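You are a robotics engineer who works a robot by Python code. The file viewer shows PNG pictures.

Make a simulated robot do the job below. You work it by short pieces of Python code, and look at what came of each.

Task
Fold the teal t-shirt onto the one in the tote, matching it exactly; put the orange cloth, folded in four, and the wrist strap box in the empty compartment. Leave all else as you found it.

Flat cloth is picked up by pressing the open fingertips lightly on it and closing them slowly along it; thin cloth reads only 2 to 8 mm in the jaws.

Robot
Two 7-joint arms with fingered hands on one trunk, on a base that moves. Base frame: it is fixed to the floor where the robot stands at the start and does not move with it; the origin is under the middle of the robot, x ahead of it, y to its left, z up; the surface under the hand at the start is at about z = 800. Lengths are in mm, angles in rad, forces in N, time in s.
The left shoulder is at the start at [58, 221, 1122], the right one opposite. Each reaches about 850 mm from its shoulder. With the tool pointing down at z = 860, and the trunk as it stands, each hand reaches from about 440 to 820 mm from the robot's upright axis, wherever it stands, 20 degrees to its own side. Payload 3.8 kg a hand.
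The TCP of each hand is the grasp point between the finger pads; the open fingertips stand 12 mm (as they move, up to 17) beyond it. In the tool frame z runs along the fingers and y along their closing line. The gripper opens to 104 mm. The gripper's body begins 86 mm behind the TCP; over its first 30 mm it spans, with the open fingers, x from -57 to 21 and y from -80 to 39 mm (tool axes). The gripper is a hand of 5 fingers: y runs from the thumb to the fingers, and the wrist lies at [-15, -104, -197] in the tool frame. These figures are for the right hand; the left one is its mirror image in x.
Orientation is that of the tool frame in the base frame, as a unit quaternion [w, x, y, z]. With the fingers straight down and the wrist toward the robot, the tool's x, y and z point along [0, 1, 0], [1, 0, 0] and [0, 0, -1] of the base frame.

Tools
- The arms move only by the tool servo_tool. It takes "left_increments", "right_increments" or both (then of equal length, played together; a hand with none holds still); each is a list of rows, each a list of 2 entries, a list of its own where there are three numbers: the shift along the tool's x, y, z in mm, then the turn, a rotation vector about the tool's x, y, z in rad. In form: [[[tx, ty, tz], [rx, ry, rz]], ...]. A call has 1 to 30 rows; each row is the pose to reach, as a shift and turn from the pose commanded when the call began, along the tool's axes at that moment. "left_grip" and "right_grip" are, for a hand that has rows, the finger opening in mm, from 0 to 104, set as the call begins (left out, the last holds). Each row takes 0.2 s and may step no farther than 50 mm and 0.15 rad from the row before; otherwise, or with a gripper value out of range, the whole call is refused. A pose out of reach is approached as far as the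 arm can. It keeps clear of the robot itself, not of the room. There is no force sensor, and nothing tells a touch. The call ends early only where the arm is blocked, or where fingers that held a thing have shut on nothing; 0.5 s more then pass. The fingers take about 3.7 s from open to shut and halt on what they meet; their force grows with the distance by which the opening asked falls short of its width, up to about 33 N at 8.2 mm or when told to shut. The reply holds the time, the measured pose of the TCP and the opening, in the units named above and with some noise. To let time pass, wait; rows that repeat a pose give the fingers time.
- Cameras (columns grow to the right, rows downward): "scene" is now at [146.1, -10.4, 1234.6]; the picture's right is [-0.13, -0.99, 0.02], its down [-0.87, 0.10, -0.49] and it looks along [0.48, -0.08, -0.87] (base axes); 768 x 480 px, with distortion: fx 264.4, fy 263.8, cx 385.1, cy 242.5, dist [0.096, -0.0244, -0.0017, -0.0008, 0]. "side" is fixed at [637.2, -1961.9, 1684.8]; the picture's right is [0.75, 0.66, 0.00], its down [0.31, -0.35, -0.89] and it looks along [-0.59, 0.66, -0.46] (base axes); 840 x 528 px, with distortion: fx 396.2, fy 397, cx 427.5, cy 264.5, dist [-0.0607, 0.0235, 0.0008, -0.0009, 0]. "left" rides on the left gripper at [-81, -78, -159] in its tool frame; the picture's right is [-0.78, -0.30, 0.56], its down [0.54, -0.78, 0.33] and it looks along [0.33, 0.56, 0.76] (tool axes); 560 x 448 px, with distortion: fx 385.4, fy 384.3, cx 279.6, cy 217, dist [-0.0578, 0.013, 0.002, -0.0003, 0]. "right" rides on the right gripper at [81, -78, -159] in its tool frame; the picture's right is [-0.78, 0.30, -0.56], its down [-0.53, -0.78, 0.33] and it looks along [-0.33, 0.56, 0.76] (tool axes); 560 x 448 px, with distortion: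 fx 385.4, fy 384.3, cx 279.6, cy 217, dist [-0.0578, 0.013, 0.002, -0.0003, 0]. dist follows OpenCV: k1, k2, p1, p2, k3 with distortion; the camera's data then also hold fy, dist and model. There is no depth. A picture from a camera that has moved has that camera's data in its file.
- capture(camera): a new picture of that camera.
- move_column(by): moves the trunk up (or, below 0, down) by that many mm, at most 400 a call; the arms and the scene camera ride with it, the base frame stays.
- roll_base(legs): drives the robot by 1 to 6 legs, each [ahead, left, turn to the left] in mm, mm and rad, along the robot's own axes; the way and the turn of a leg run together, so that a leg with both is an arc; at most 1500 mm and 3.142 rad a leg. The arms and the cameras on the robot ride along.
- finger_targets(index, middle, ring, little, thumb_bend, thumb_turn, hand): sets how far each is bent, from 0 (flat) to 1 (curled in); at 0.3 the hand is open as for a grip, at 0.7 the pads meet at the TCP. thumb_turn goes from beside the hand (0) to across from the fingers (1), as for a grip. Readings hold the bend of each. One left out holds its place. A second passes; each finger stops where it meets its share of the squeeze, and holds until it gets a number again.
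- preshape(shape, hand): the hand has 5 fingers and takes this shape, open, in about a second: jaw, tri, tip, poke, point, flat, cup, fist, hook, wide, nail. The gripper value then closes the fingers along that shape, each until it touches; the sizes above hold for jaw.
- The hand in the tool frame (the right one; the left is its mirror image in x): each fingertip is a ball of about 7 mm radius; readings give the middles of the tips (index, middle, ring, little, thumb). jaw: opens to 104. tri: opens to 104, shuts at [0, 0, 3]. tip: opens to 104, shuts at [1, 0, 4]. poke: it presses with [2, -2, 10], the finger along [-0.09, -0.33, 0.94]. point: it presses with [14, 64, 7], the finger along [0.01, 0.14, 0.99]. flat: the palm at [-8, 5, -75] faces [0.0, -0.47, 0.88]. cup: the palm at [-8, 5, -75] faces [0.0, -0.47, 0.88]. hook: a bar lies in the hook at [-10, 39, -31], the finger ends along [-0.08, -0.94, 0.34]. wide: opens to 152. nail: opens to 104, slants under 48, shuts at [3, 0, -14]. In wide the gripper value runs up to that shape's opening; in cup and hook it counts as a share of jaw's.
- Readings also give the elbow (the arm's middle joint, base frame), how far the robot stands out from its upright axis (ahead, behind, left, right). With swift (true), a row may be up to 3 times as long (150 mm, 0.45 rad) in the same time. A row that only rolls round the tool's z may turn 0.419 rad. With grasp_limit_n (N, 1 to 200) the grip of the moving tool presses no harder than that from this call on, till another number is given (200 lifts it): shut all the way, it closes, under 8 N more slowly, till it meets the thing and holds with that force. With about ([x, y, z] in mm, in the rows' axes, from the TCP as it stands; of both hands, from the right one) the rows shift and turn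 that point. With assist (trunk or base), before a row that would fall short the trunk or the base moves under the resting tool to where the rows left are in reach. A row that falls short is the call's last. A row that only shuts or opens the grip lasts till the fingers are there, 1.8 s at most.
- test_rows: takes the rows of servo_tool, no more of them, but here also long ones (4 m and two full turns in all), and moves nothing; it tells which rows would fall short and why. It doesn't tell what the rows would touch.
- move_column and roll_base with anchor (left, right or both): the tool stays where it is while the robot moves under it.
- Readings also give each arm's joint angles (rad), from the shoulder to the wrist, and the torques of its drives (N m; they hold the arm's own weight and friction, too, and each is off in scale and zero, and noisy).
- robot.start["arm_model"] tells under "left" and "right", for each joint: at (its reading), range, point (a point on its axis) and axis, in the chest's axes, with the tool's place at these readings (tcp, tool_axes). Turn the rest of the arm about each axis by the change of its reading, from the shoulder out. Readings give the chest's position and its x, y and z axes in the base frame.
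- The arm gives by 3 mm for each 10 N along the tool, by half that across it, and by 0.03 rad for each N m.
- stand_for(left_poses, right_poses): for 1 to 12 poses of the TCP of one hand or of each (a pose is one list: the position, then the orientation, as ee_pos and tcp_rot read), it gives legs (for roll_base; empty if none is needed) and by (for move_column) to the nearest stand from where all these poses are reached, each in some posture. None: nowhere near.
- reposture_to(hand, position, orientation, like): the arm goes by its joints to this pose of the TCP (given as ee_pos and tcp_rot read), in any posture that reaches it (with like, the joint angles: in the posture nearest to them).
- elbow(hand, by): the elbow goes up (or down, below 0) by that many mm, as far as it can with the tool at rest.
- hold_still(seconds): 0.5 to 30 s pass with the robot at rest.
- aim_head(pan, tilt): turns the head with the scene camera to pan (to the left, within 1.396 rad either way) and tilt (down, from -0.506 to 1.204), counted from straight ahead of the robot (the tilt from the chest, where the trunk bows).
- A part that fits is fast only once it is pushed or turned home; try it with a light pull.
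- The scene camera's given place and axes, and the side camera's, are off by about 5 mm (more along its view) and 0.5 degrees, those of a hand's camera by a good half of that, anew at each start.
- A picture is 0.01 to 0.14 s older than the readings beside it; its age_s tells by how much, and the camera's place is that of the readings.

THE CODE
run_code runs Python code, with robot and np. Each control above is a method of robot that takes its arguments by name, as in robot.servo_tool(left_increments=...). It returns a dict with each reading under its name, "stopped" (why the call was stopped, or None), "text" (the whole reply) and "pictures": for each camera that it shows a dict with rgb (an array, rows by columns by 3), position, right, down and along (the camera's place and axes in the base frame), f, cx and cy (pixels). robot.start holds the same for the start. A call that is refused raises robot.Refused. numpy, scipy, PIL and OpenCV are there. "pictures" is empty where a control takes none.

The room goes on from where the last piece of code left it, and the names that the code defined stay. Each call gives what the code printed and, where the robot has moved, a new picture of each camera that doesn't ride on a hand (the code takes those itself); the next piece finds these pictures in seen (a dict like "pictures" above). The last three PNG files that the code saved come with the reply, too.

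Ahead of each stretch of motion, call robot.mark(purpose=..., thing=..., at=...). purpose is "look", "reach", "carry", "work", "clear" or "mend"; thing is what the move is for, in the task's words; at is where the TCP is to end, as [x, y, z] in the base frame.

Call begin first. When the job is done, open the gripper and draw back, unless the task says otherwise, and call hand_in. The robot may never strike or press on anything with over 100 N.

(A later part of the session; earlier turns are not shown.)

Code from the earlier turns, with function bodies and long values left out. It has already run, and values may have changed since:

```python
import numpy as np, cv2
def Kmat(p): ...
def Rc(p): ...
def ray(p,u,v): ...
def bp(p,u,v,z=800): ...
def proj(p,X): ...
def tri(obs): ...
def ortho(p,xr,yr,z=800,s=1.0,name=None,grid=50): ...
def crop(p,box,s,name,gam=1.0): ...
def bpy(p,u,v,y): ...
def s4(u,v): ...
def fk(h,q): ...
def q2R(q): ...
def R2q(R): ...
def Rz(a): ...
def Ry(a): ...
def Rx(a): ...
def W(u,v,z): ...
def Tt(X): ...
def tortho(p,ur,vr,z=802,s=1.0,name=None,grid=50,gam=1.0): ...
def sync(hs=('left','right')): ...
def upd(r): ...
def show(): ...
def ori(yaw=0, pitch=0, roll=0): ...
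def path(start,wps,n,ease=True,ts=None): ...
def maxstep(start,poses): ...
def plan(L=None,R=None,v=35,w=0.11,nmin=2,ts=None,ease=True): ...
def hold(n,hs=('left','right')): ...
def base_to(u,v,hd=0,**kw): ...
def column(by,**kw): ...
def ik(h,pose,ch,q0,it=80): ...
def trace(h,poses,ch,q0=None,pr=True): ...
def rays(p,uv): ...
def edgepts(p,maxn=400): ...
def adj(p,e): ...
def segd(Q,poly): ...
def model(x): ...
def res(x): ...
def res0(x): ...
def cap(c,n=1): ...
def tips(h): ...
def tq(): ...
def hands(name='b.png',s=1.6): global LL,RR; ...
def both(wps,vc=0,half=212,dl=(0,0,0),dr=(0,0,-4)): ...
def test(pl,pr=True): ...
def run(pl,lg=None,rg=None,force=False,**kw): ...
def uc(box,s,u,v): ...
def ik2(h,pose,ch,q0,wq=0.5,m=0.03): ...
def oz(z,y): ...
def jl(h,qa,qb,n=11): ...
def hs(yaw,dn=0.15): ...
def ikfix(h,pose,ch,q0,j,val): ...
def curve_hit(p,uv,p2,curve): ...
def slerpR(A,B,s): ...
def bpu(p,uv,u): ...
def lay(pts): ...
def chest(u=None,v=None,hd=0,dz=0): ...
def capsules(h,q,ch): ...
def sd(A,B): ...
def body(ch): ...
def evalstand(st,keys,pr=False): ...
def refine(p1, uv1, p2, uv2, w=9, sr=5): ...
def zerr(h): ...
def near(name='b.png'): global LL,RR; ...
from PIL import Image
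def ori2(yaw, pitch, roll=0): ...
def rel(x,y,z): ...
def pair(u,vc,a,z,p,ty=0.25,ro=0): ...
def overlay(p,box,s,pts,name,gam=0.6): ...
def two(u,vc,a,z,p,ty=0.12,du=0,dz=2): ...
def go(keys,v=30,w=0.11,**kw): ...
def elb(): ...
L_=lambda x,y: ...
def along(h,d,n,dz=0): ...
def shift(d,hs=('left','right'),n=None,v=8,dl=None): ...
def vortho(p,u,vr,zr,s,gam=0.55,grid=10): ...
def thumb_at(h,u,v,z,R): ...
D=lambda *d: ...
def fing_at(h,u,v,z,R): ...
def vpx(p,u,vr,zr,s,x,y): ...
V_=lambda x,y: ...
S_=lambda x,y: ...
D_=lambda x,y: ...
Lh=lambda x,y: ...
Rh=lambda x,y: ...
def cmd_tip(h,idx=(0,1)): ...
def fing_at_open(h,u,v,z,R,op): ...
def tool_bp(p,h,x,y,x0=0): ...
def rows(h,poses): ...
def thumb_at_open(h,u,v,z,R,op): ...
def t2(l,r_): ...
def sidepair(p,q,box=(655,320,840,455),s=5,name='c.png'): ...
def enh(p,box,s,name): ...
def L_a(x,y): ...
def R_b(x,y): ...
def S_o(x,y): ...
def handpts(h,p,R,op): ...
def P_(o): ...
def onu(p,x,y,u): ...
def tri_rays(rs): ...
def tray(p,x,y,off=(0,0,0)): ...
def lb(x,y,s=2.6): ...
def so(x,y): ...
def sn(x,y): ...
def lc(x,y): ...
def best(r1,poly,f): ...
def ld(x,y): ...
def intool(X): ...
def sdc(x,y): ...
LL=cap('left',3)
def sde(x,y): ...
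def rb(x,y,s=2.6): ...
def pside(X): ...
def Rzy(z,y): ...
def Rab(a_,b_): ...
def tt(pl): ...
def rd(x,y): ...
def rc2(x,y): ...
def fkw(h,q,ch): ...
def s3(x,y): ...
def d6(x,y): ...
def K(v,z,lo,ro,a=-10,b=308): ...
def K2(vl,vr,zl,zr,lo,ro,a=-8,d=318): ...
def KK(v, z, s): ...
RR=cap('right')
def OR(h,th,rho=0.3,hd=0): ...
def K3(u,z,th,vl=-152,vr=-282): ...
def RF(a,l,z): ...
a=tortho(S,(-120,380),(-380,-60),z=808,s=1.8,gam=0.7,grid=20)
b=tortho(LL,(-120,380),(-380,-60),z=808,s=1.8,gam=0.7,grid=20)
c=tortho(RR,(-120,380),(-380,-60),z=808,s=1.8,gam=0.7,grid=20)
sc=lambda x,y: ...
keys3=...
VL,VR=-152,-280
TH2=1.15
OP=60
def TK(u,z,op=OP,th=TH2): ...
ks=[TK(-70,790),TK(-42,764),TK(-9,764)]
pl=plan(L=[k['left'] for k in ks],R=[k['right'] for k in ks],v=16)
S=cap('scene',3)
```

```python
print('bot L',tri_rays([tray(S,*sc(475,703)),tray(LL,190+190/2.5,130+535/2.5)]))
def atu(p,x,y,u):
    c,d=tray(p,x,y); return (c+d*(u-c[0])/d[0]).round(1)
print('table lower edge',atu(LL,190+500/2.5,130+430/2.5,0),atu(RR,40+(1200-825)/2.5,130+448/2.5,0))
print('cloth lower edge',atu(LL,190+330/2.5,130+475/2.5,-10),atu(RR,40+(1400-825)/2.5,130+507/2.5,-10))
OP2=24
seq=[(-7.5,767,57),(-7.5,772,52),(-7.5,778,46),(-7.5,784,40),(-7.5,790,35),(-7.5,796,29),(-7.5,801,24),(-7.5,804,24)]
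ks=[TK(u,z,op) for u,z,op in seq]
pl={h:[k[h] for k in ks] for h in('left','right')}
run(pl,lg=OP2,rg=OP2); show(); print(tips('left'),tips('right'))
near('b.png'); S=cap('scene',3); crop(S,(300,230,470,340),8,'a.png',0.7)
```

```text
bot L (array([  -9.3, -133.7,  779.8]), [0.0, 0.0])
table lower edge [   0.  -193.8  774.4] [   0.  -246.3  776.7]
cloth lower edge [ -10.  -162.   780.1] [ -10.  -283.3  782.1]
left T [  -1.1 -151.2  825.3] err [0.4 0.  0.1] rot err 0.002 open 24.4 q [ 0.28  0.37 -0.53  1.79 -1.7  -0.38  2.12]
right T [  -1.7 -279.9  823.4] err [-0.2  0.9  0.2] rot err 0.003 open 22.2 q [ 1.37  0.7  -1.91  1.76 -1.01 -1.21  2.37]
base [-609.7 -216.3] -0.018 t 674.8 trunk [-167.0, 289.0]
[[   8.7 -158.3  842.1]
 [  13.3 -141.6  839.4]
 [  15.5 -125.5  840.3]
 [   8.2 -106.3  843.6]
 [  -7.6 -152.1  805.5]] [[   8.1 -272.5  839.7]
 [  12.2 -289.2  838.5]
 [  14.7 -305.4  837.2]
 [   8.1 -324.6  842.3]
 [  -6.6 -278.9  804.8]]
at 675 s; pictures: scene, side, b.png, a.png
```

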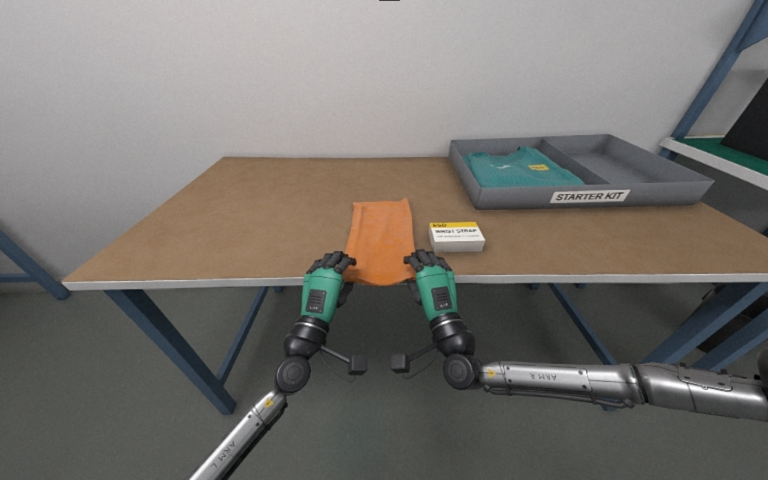

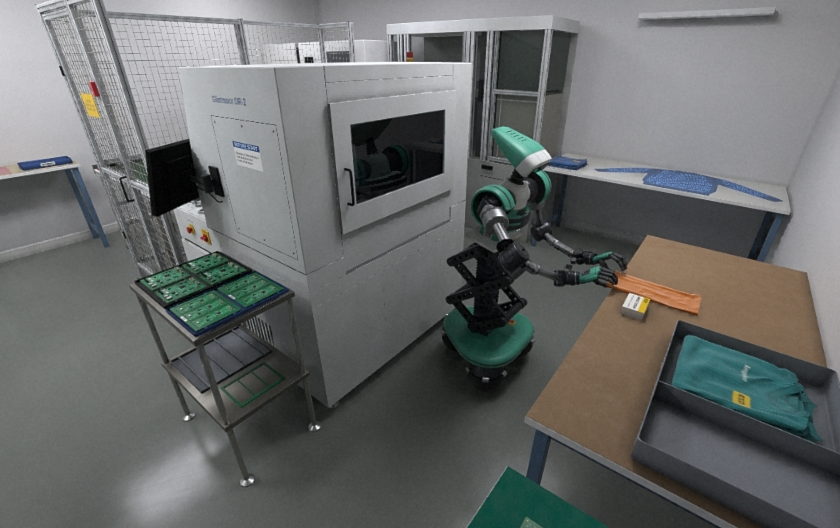

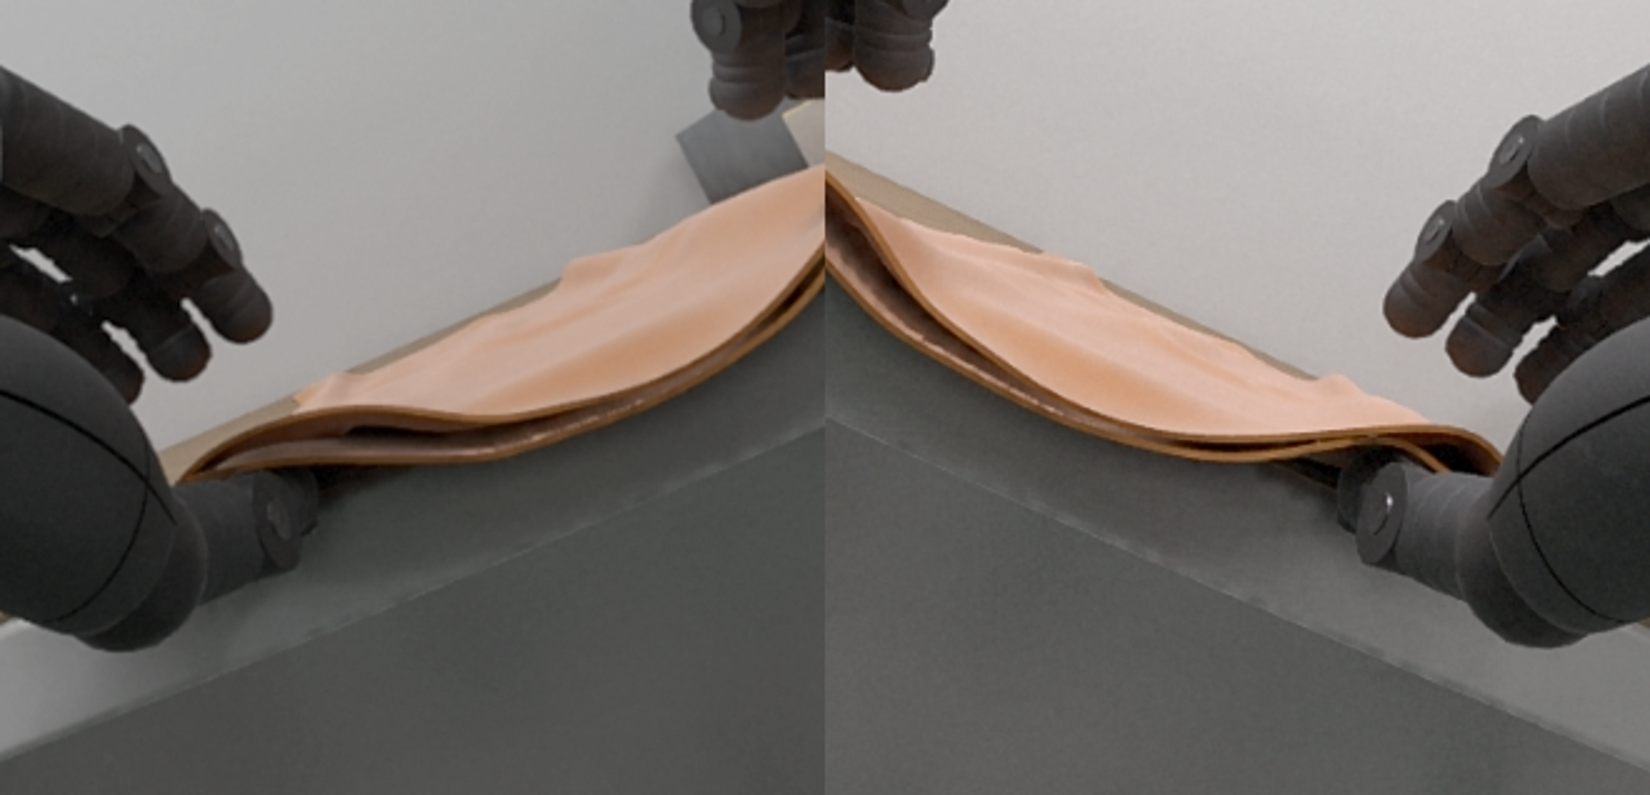

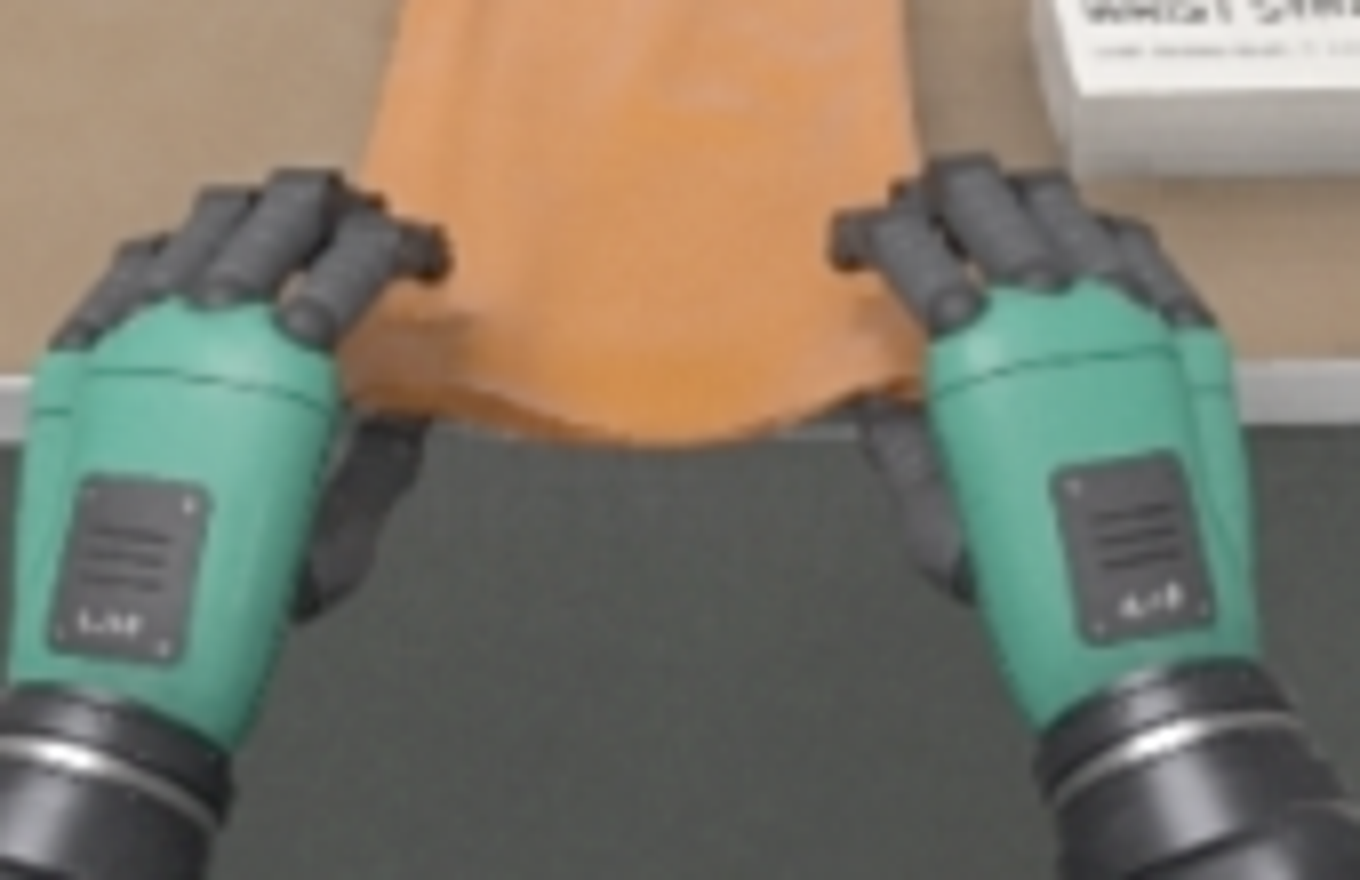

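```python
pl=shift((-1,0,-2),n=3); pl={h:pl[h]+[pl[h][-1]]*4 for h in pl}
run(pl,lg=0,rg=0,grasp_limit_n=20); show()
near('b.png')
def K3(u,z,th,vl=-151.5,vr=-280.5): return {'left':(W(u,vl,z+2),OR('left',th)),'right':(W(u,vr,z),OR('right',th))}
robot.mark(purpose='work',thing='orange cloth',at=W(115,-280,826).round().tolist())
ks=[K3(-25,850,1.08),K3(-62,925,0.85)]
pl=plan(L=[k['left'] for k in ks],R=[k['right'] for k in ks],v=17); print(tt(pl))
run(pl); show(); elb()
hands('c.png',1.4); S=cap('scene',3); crop(S,(280,160,500,340),6,'a.png',0.7)
```

```text
left T [  -2.5 -151.   822.9] err [-0.   0.3 -0.3] rot err 0.002 open 0.0 q [ 0.28  0.38 -0.53  1.79 -1.71 -0.38  2.13]
right T [  -2.3 -279.7  821.5] err [0.2 1.  0.3] rot err 0.003 open 0.0 q [ 1.36  0.7  -1.91  1.76 -1.02 -1.21  2.37]
base [-609.8 -216.2] -0.018 t 677.9 trunk [-167.0, 289.0]
ok
left T [ -62.  -151.4  926.7] err [ 0.   0.1 -0.3] rot err 0.005 open 0.0 q [ 0.43  0.63 -0.59  2.33 -0.35 -0.87  1.1 ]
right T [ -62.1 -279.   925.1] err [-0.1  1.5  0.1] rot err 0.003 open 0.0 q [ 1.63  0.94 -1.81  2.3  -0.36 -1.14  1.97]
base [-609.8 -216.2] -0.018 t 682.4 trunk [-167.0, 289.0]
elbows [-459.  161.  845.] [-356. -661. 1043.]
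at 682 s; pictures: scene, side, b.png, c.png, a.png
```

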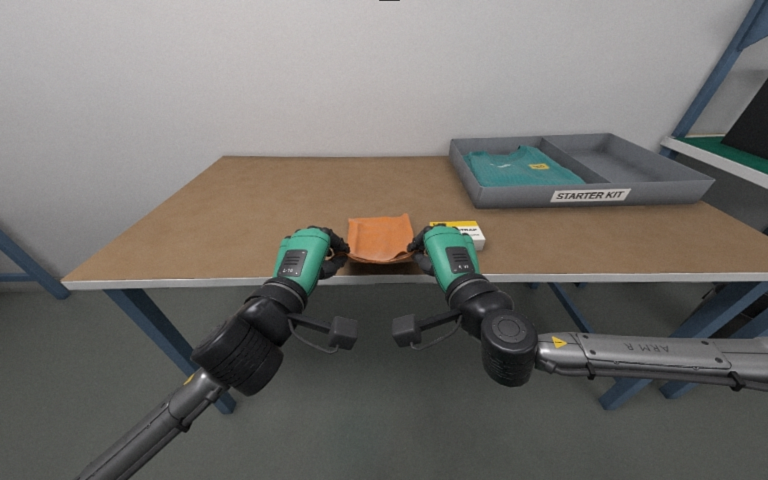

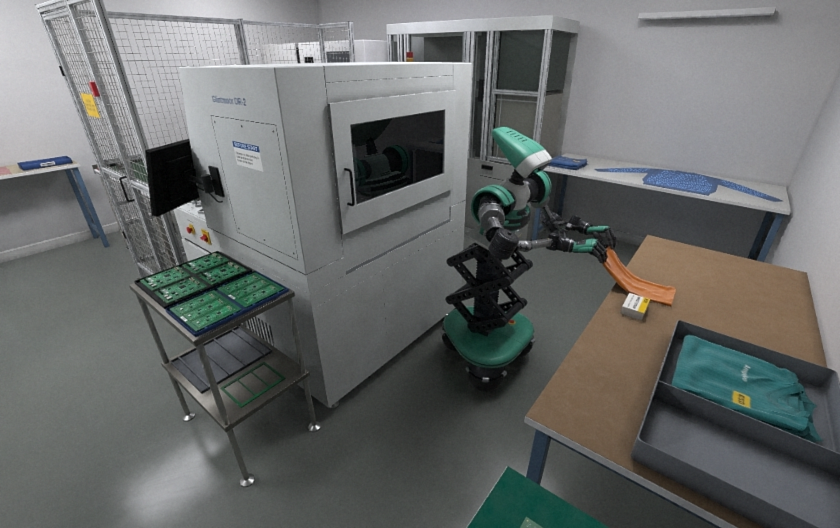

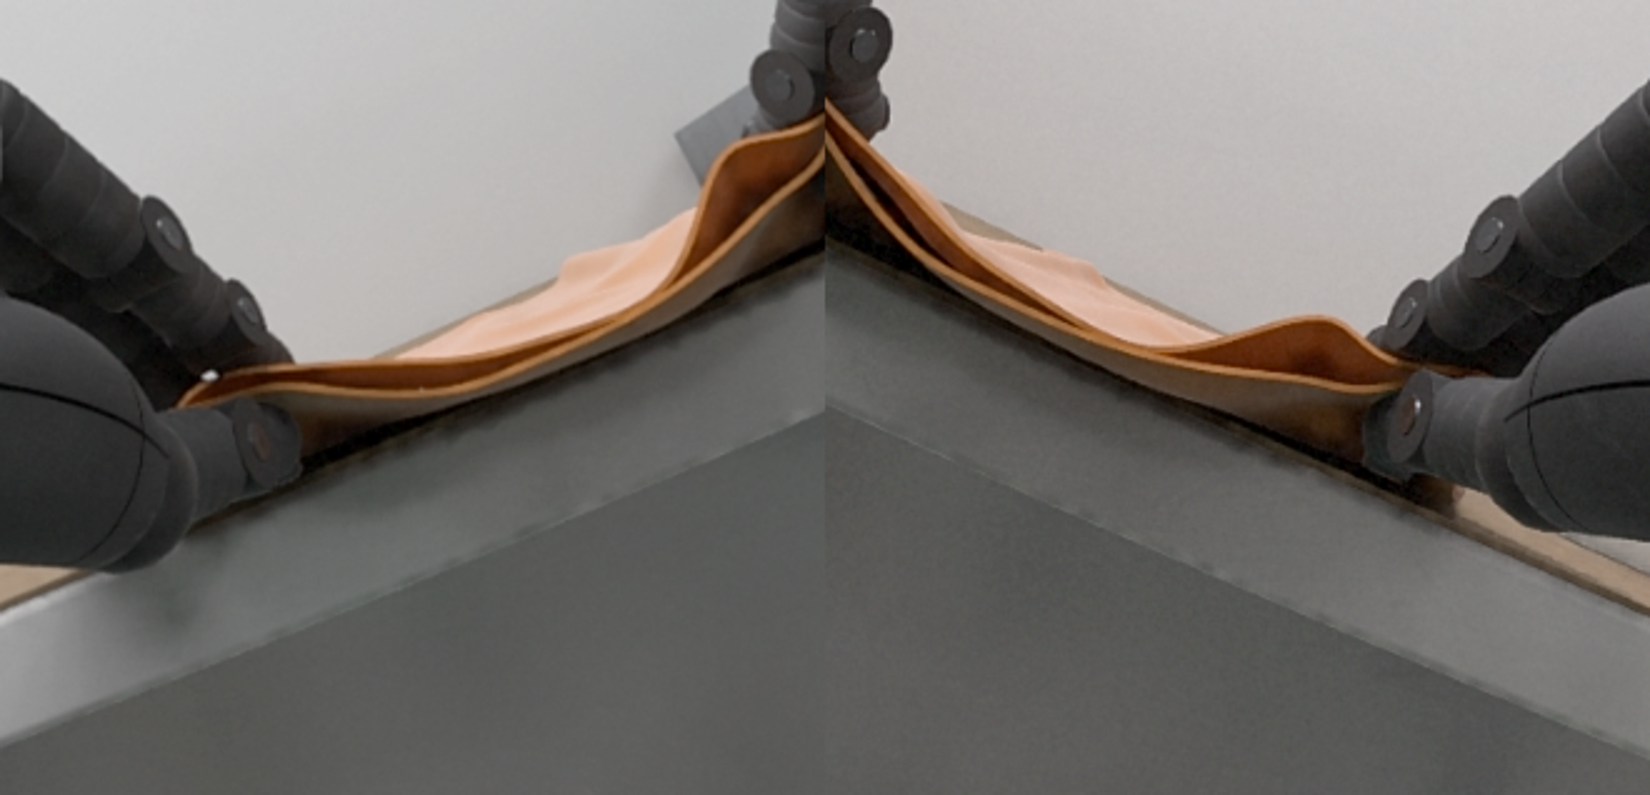

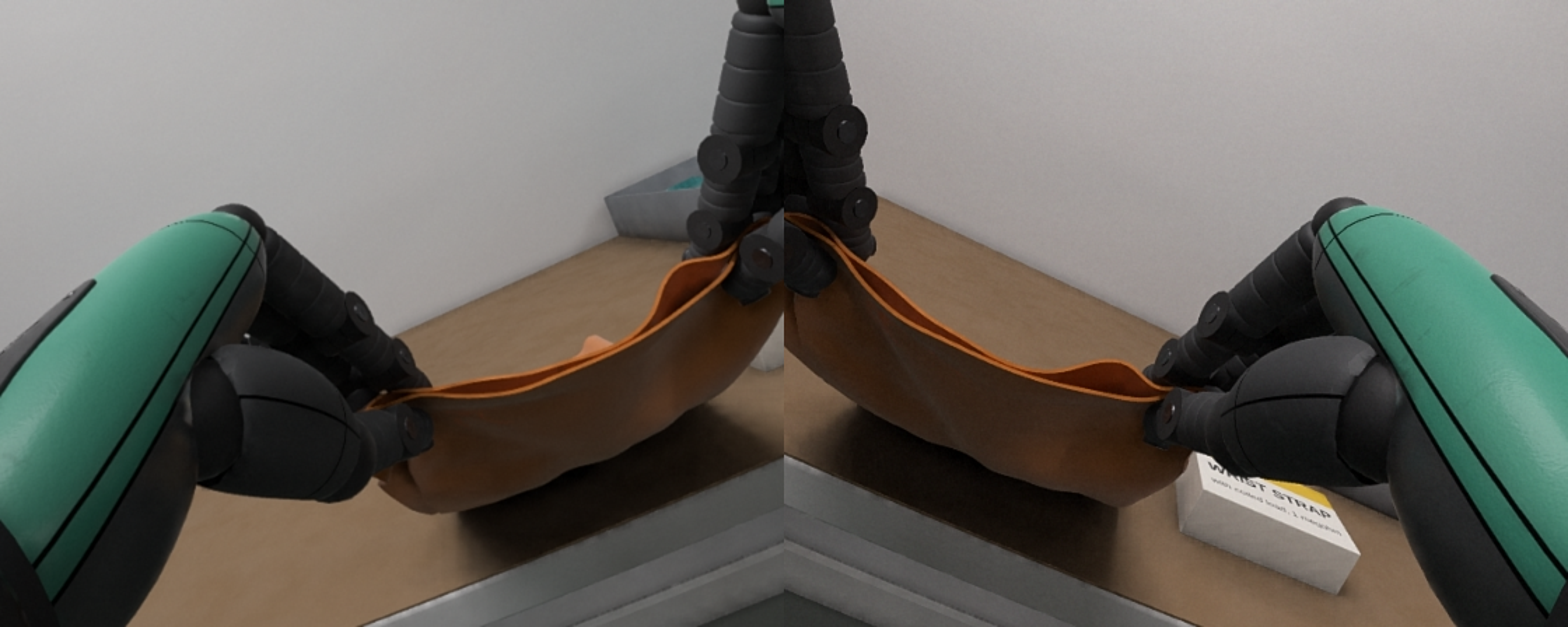

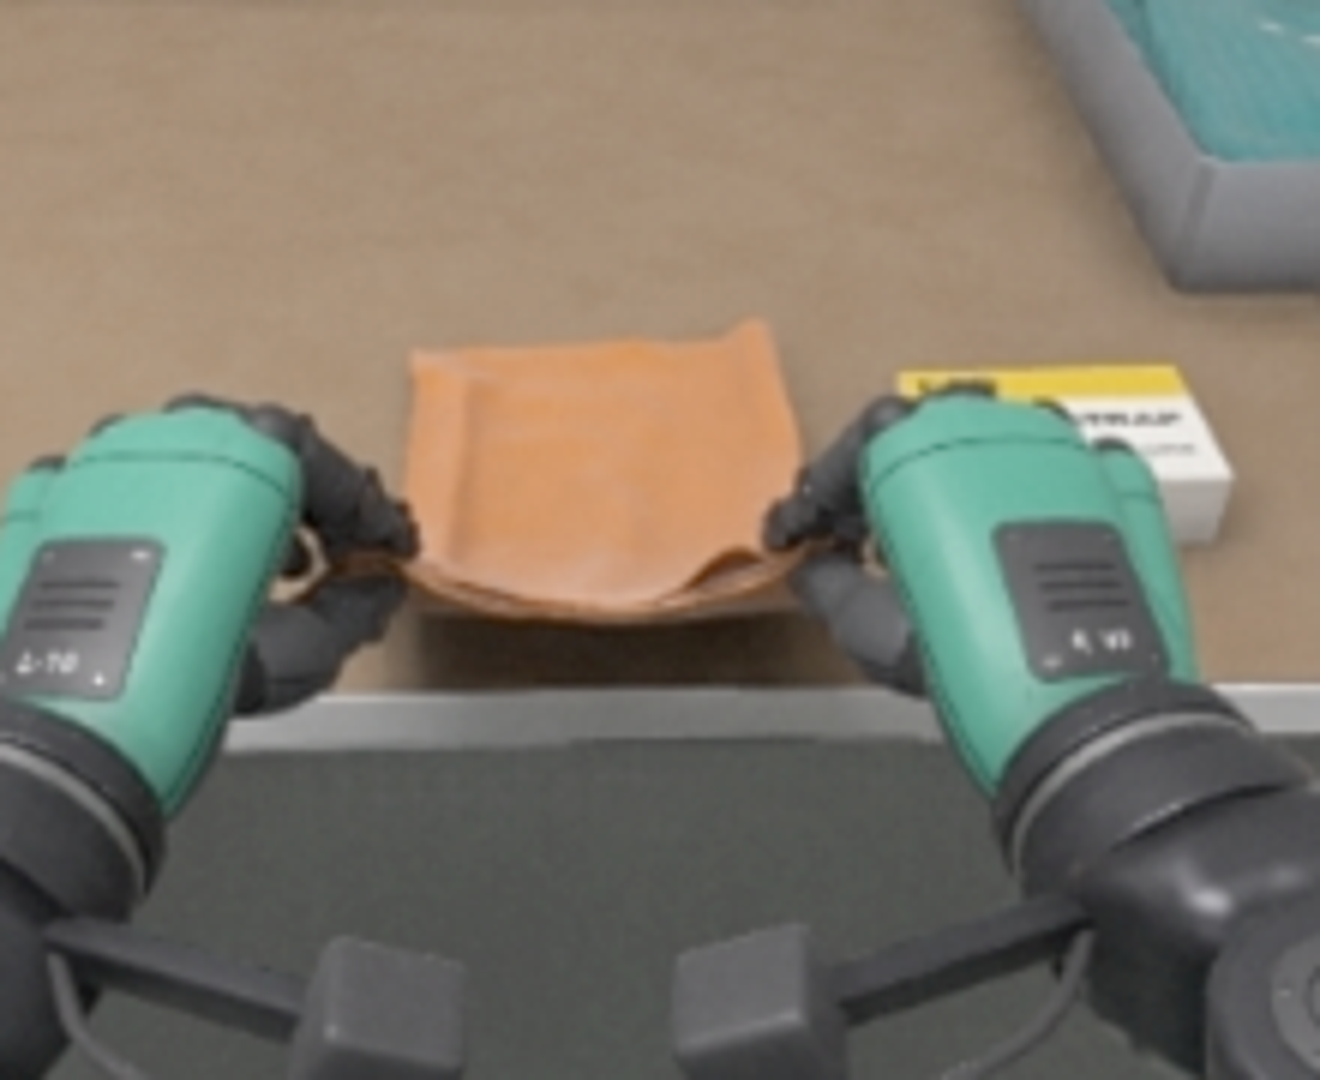

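```python
_=tortho(S,(-60,300),(-380,-60),z=808,s=2.5,name='a.png',gam=0.7,grid=20)
SD=cap('side',3); crop(SD,(570,220,700,330),9,'b.png',0.7)
for n,(u,z,th) in enumerate([(-80,996,0.5),(-90,985,0.45),(-100,970,0.45)]):
    k=K3(u,z,th,-149.5,-283); print(u,z,th,tt(plan(L=[k['left']],R=[k['right']])))
```

```text
-80 996 0.5 ok
-90 985 0.45 ok
-100 970 0.45 ok
at 682 s; pictures: scene, side, a.png, b.png
```

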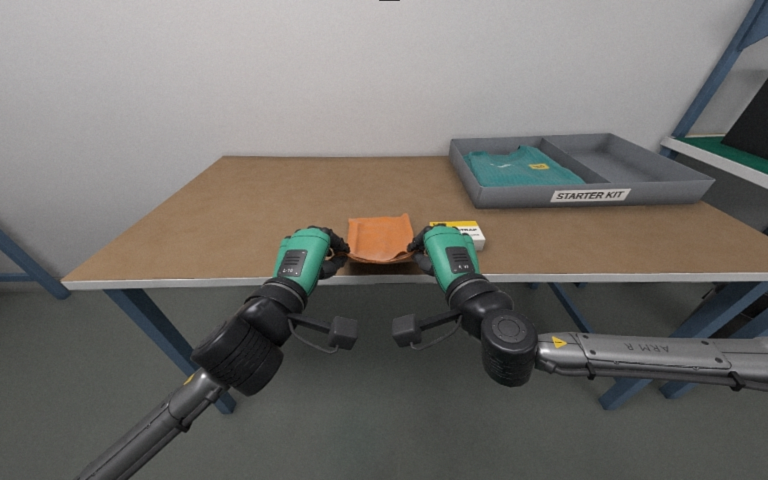

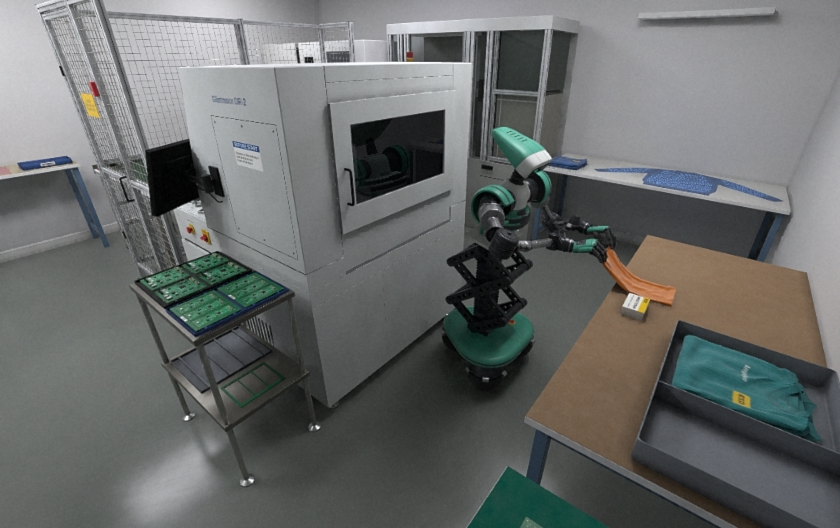

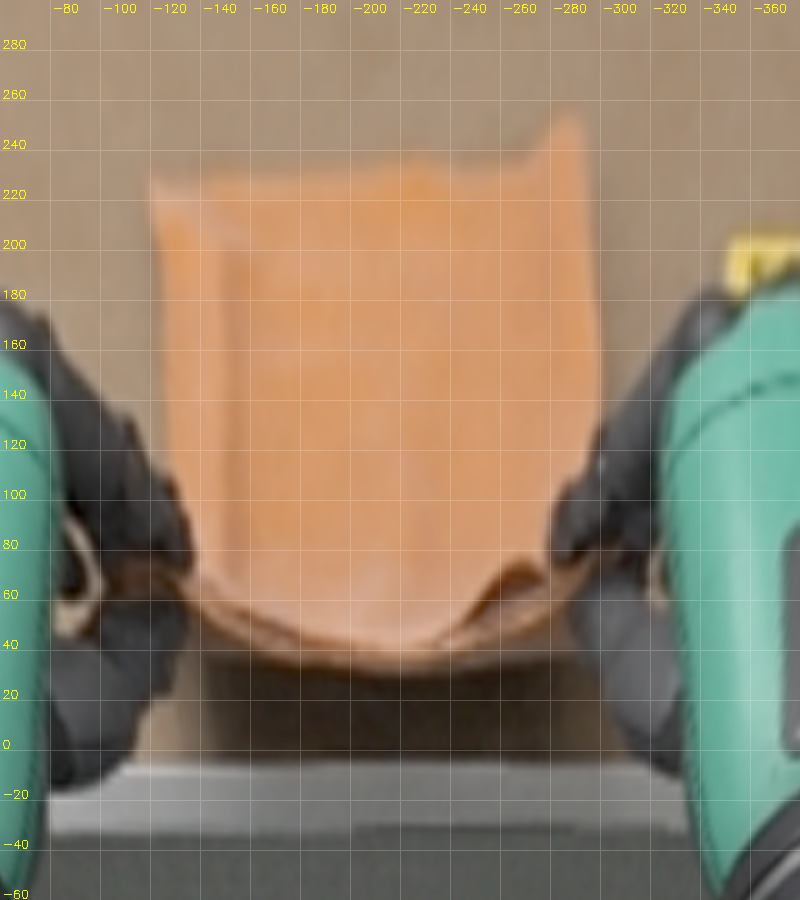

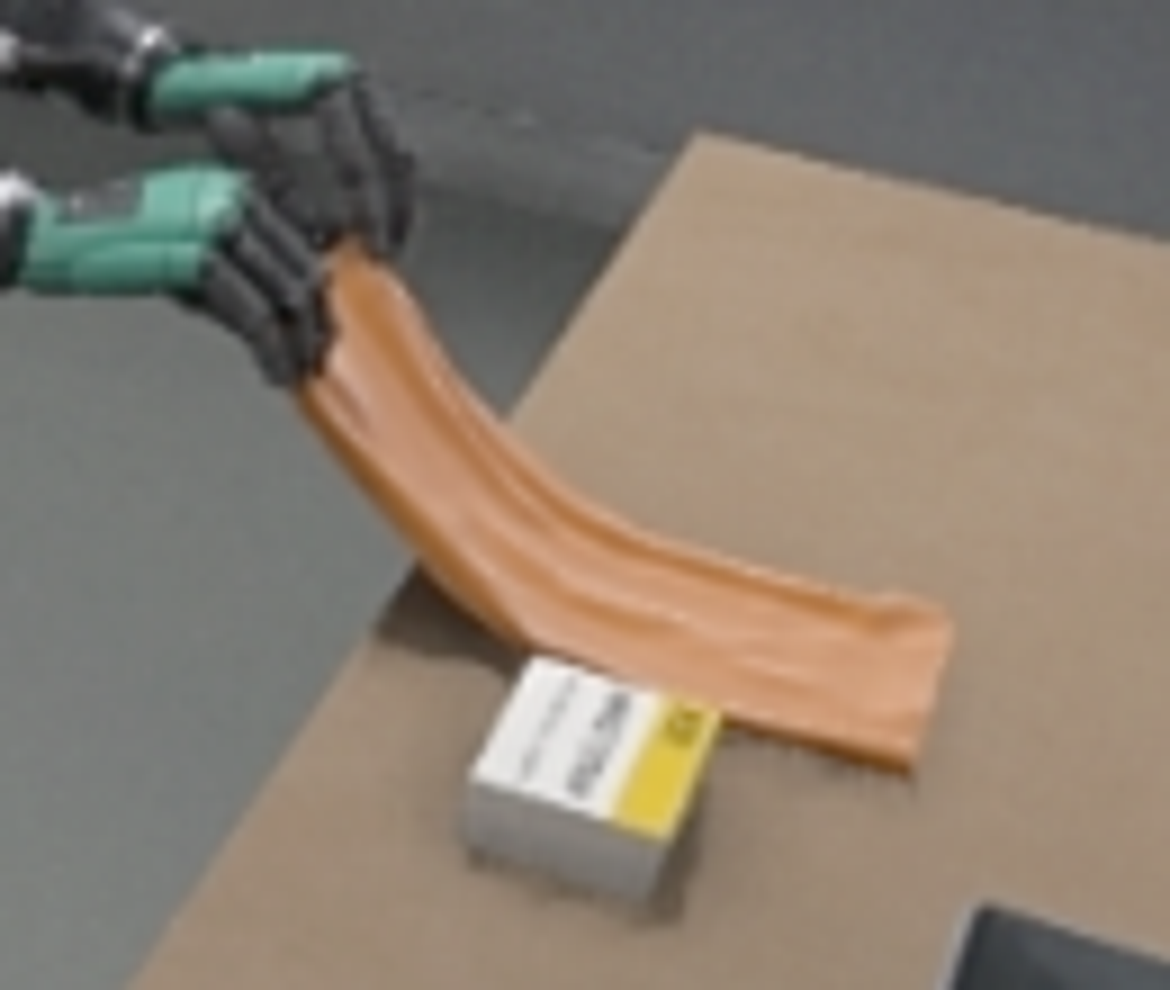

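```python
crop(RR,(260,300,440,448),7,'c.png',0.7)
s2=lambda x,y:(280+x/6-0.42,160+y/6-0.42); d2=lambda x,y:(570+x/9-0.45,220+y/9-0.45)
print('far-left top',tri_rays([tray(S,*s2(897,373)),tray(SD,*d2(720,710))]))
print('far-right top',tri_rays([tray(S,*s2(1175,366)),tray(SD,*d2(668,838))]))
print('near-right top',tri_rays([tray(S,*s2(1233,478)),tray(SD,*d2(469,775)),tray(RR,(1359-784)/1.4,553/1.4)]))
print('near-right bottom',tri_rays([tray(S,*s2(1220,541)),tray(SD,*d2(469,845)),tray(RR,(1340-784)/1.4,594/1.4)]))
print('near-left bottom',Tt(bp(RR,(1179-784)/1.4,532/1.4,803.5)),'near-left top',tri_rays([tray(SD,*d2(536,657)),tray(RR,(1178-784)/1.4,482/1.4)]))
```

```text
far-left top (array([ 158.8, -341.6,  839.1]), [1.3, 1.3])
far-right top (array([ 162.2, -463. ,  838.4]), [1.3, 1.3])
near-right top (array([  81.1, -463.9,  837.7]), [0.5, 1.3, 0.8])
near-right bottom (array([  86.1, -467.6,  803.5]), [2.5, 5.2, 2.9])
near-left bottom [  80.34270975 -345.50015062  803.5       ] near-left top (array([  80.5, -330.8,  834. ]), [1.4, 1.4])
at 682 s; pictures: c.png
```

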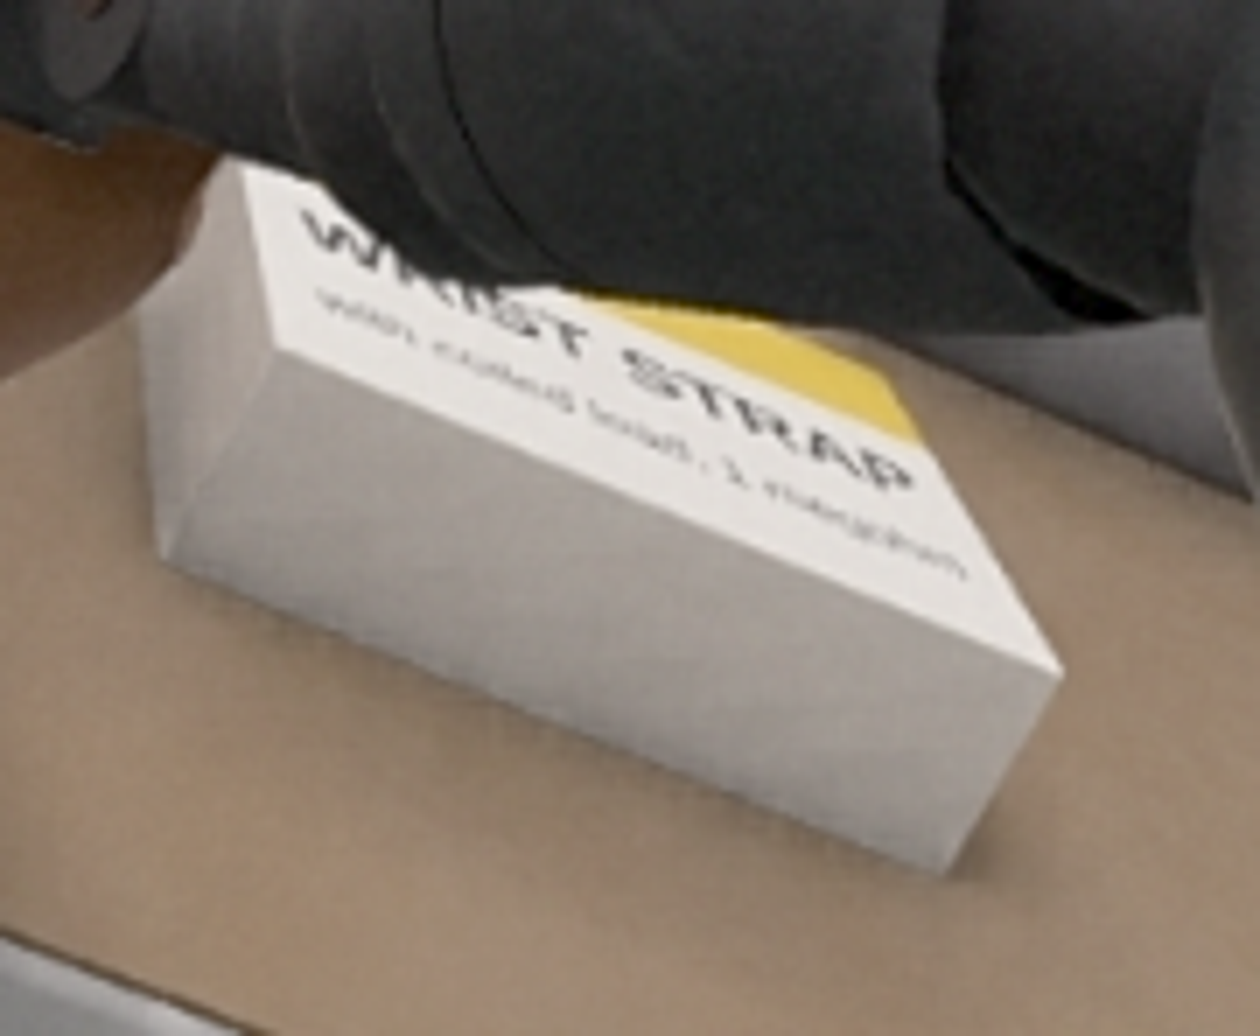

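```python
k=K3(-86,988,0.5,-134.5,-268); k['left']=(k['left'][0]+D(-3,0,0),k['left'][1])
k1=K3(-76,952,0.7,-137,-269.5); k1['left']=(k1['left'][0]+D(-4,0,0),k1['left'][1])
pl=plan(L=[k1['left'],k['left']],R=[k1['right'],k['right']],v=14); print(len(pl['left']),tt(pl))
run(pl); show(); elb()
hands('c.png',1.4); S=cap('scene',3); _=tortho(S,(-60,300),(-380,-60),z=808,s=2.5,name='a.png',gam=0.7,grid=20)
SD=cap('side',3); crop(SD,(570,210,700,330),9,'b.png',0.7)
```

```text
8 ok
left T [ -89.1 -135.   990. ] err [-0.1 -0.5  0. ] rot err 0.006 open 0.0 q [ 0.78  0.64 -0.48  2.42  0.32 -1.43  0.95]
right T [ -86.3 -266.7  988.2] err [-0.3  1.3  0.2] rot err 0.005 open 0.0 q [ 1.88  0.93 -1.6   2.35  0.5  -1.17  1.69]
base [-609.8 -216.2] -0.018 t 684.5 trunk [-167.0, 289.0]
elbows [-382.  163.  890.] [-351. -659. 1099.]
at 684 s; pictures: scene, side, c.png, a.png, b.png
```

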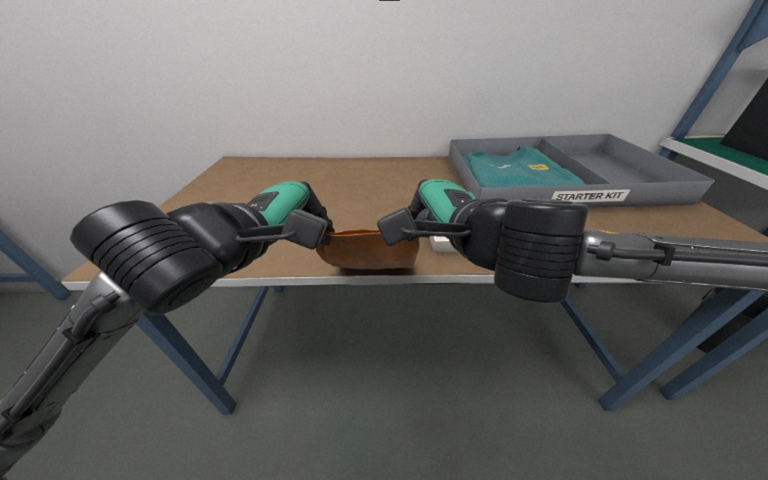

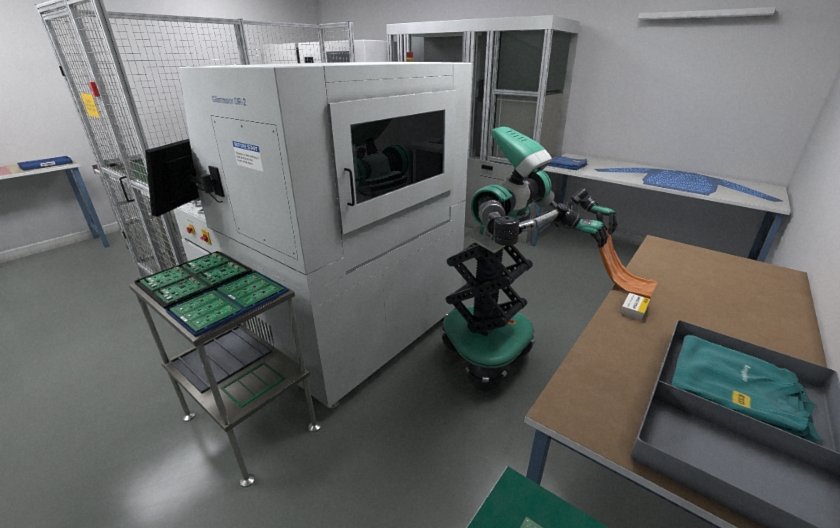

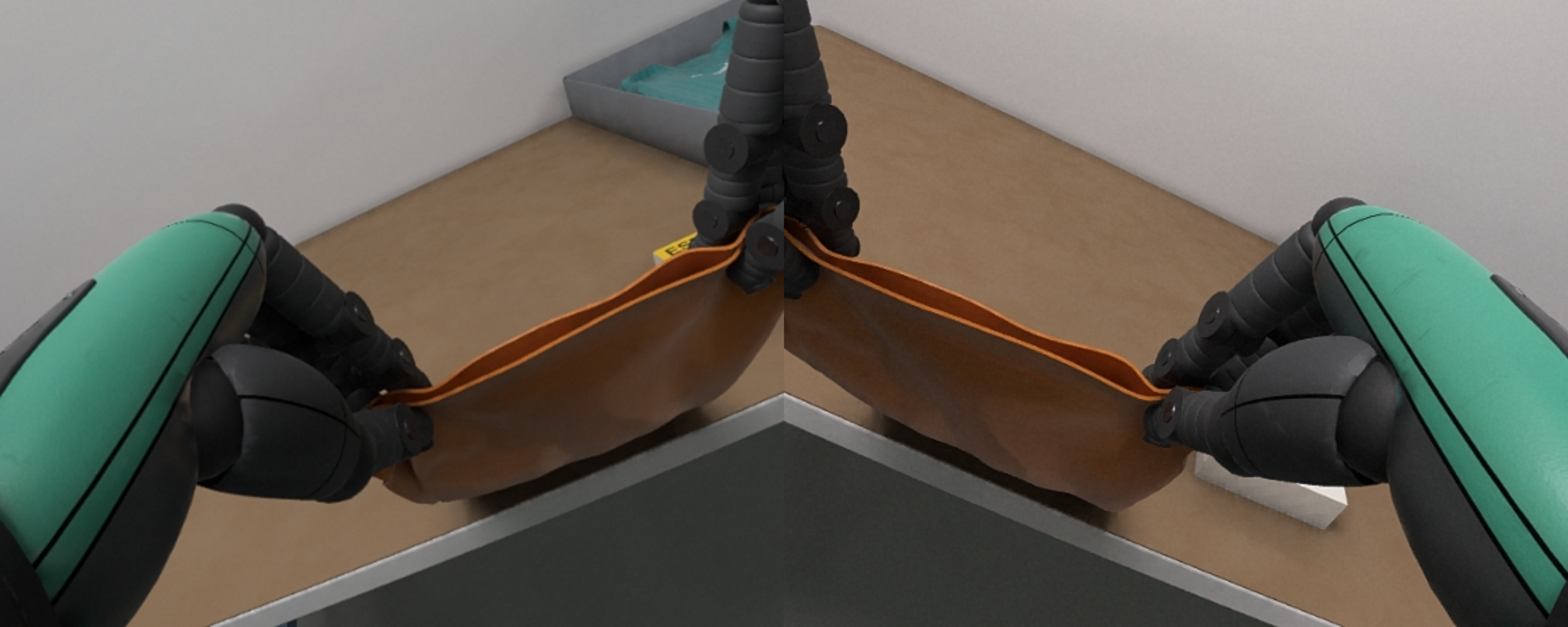

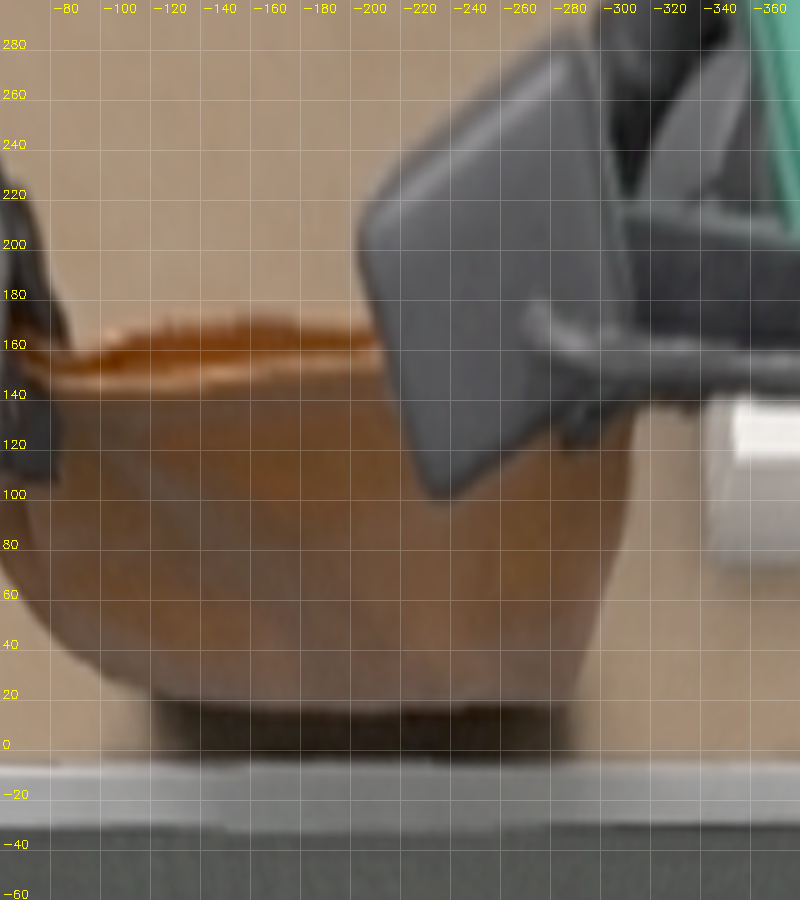

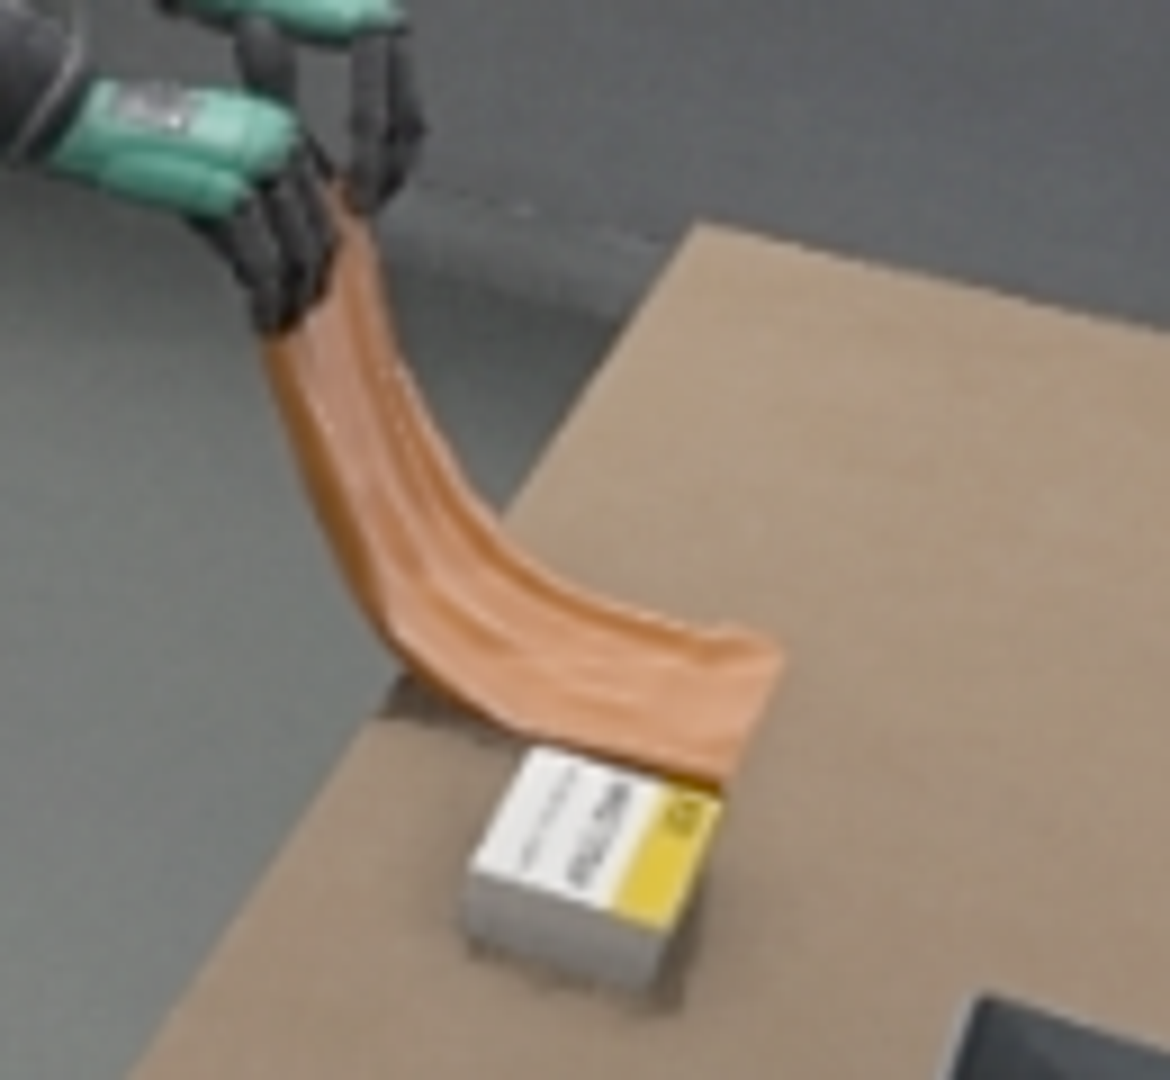

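```python
d3=lambda x,y:(570+x/9-0.45,210+y/9-0.45)
print('now ',Tt(bp(SD,*d3(783,655),808)).round(),Tt(bp(SD,*d3(722,795),806)).round())
print('prev',Tt(bp(SD,*d2(952,622),808)).round(),Tt(bp(SD,*d2(912,772),806)).round())
```

```text
now  [ 153. -115.  808.] [ 155. -272.  806.]
prev [ 231. -124.  808.] [ 237. -279.  806.]
at 684 s; pictures: none, as the robot has not moved
```

```python
vl,vr=-136,-268
ks=[K3(-97,993,0.46,vl,vr),K3(-38,962,0.4,vl-1,vr-1),K3(8,920,0.22,vl-2,vr-2),K3(50,882,0.03,vl-3,vr-3),K3(80,858,-0.1,vl-4,vr-4)]
pl=plan(L=[k['left'] for k in ks],R=[k['right'] for k in ks],v=16,ts=[0,30,100,165,225,265]); print(len(pl['left']),tt(pl))
ke=K3(110,826,-0.25,vl-4,vr-4); print(tt(plan(L=[k['left'] for k in ks+[ke]],R=[k['right'] for k in ks+[ke]])))
run(pl); show(); elb()
hands('c.png',1.4); S=cap('scene',3); crop(S,(300,180,480,320),7,'a.png',0.7)
SD=cap('side',3); crop(SD,(570,220,700,330),9,'b.png',0.7)
```

```text
27 ok
ok
left T [  79.9 -139.9  859.8] err [-0.1  0.1 -0.2] rot err 0.004 open 0.0 q [ 1.19  0.28 -0.59  1.27  0.66 -1.38  0.61]
right T [  80.  -270.2  858.4] err [0.  1.8 0.4] rot err 0.005 open 0.0 q [ 1.78  0.44 -1.64  1.2   1.36 -0.92  0.93]
base [-609.8 -216.2] -0.018 t 690.0 trunk [-167.0, 289.0]
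elbows [-285.   66.  940.] [-269. -542. 1075.]
at 690 s; pictures: scene, side, c.png, a.png, b.png
```

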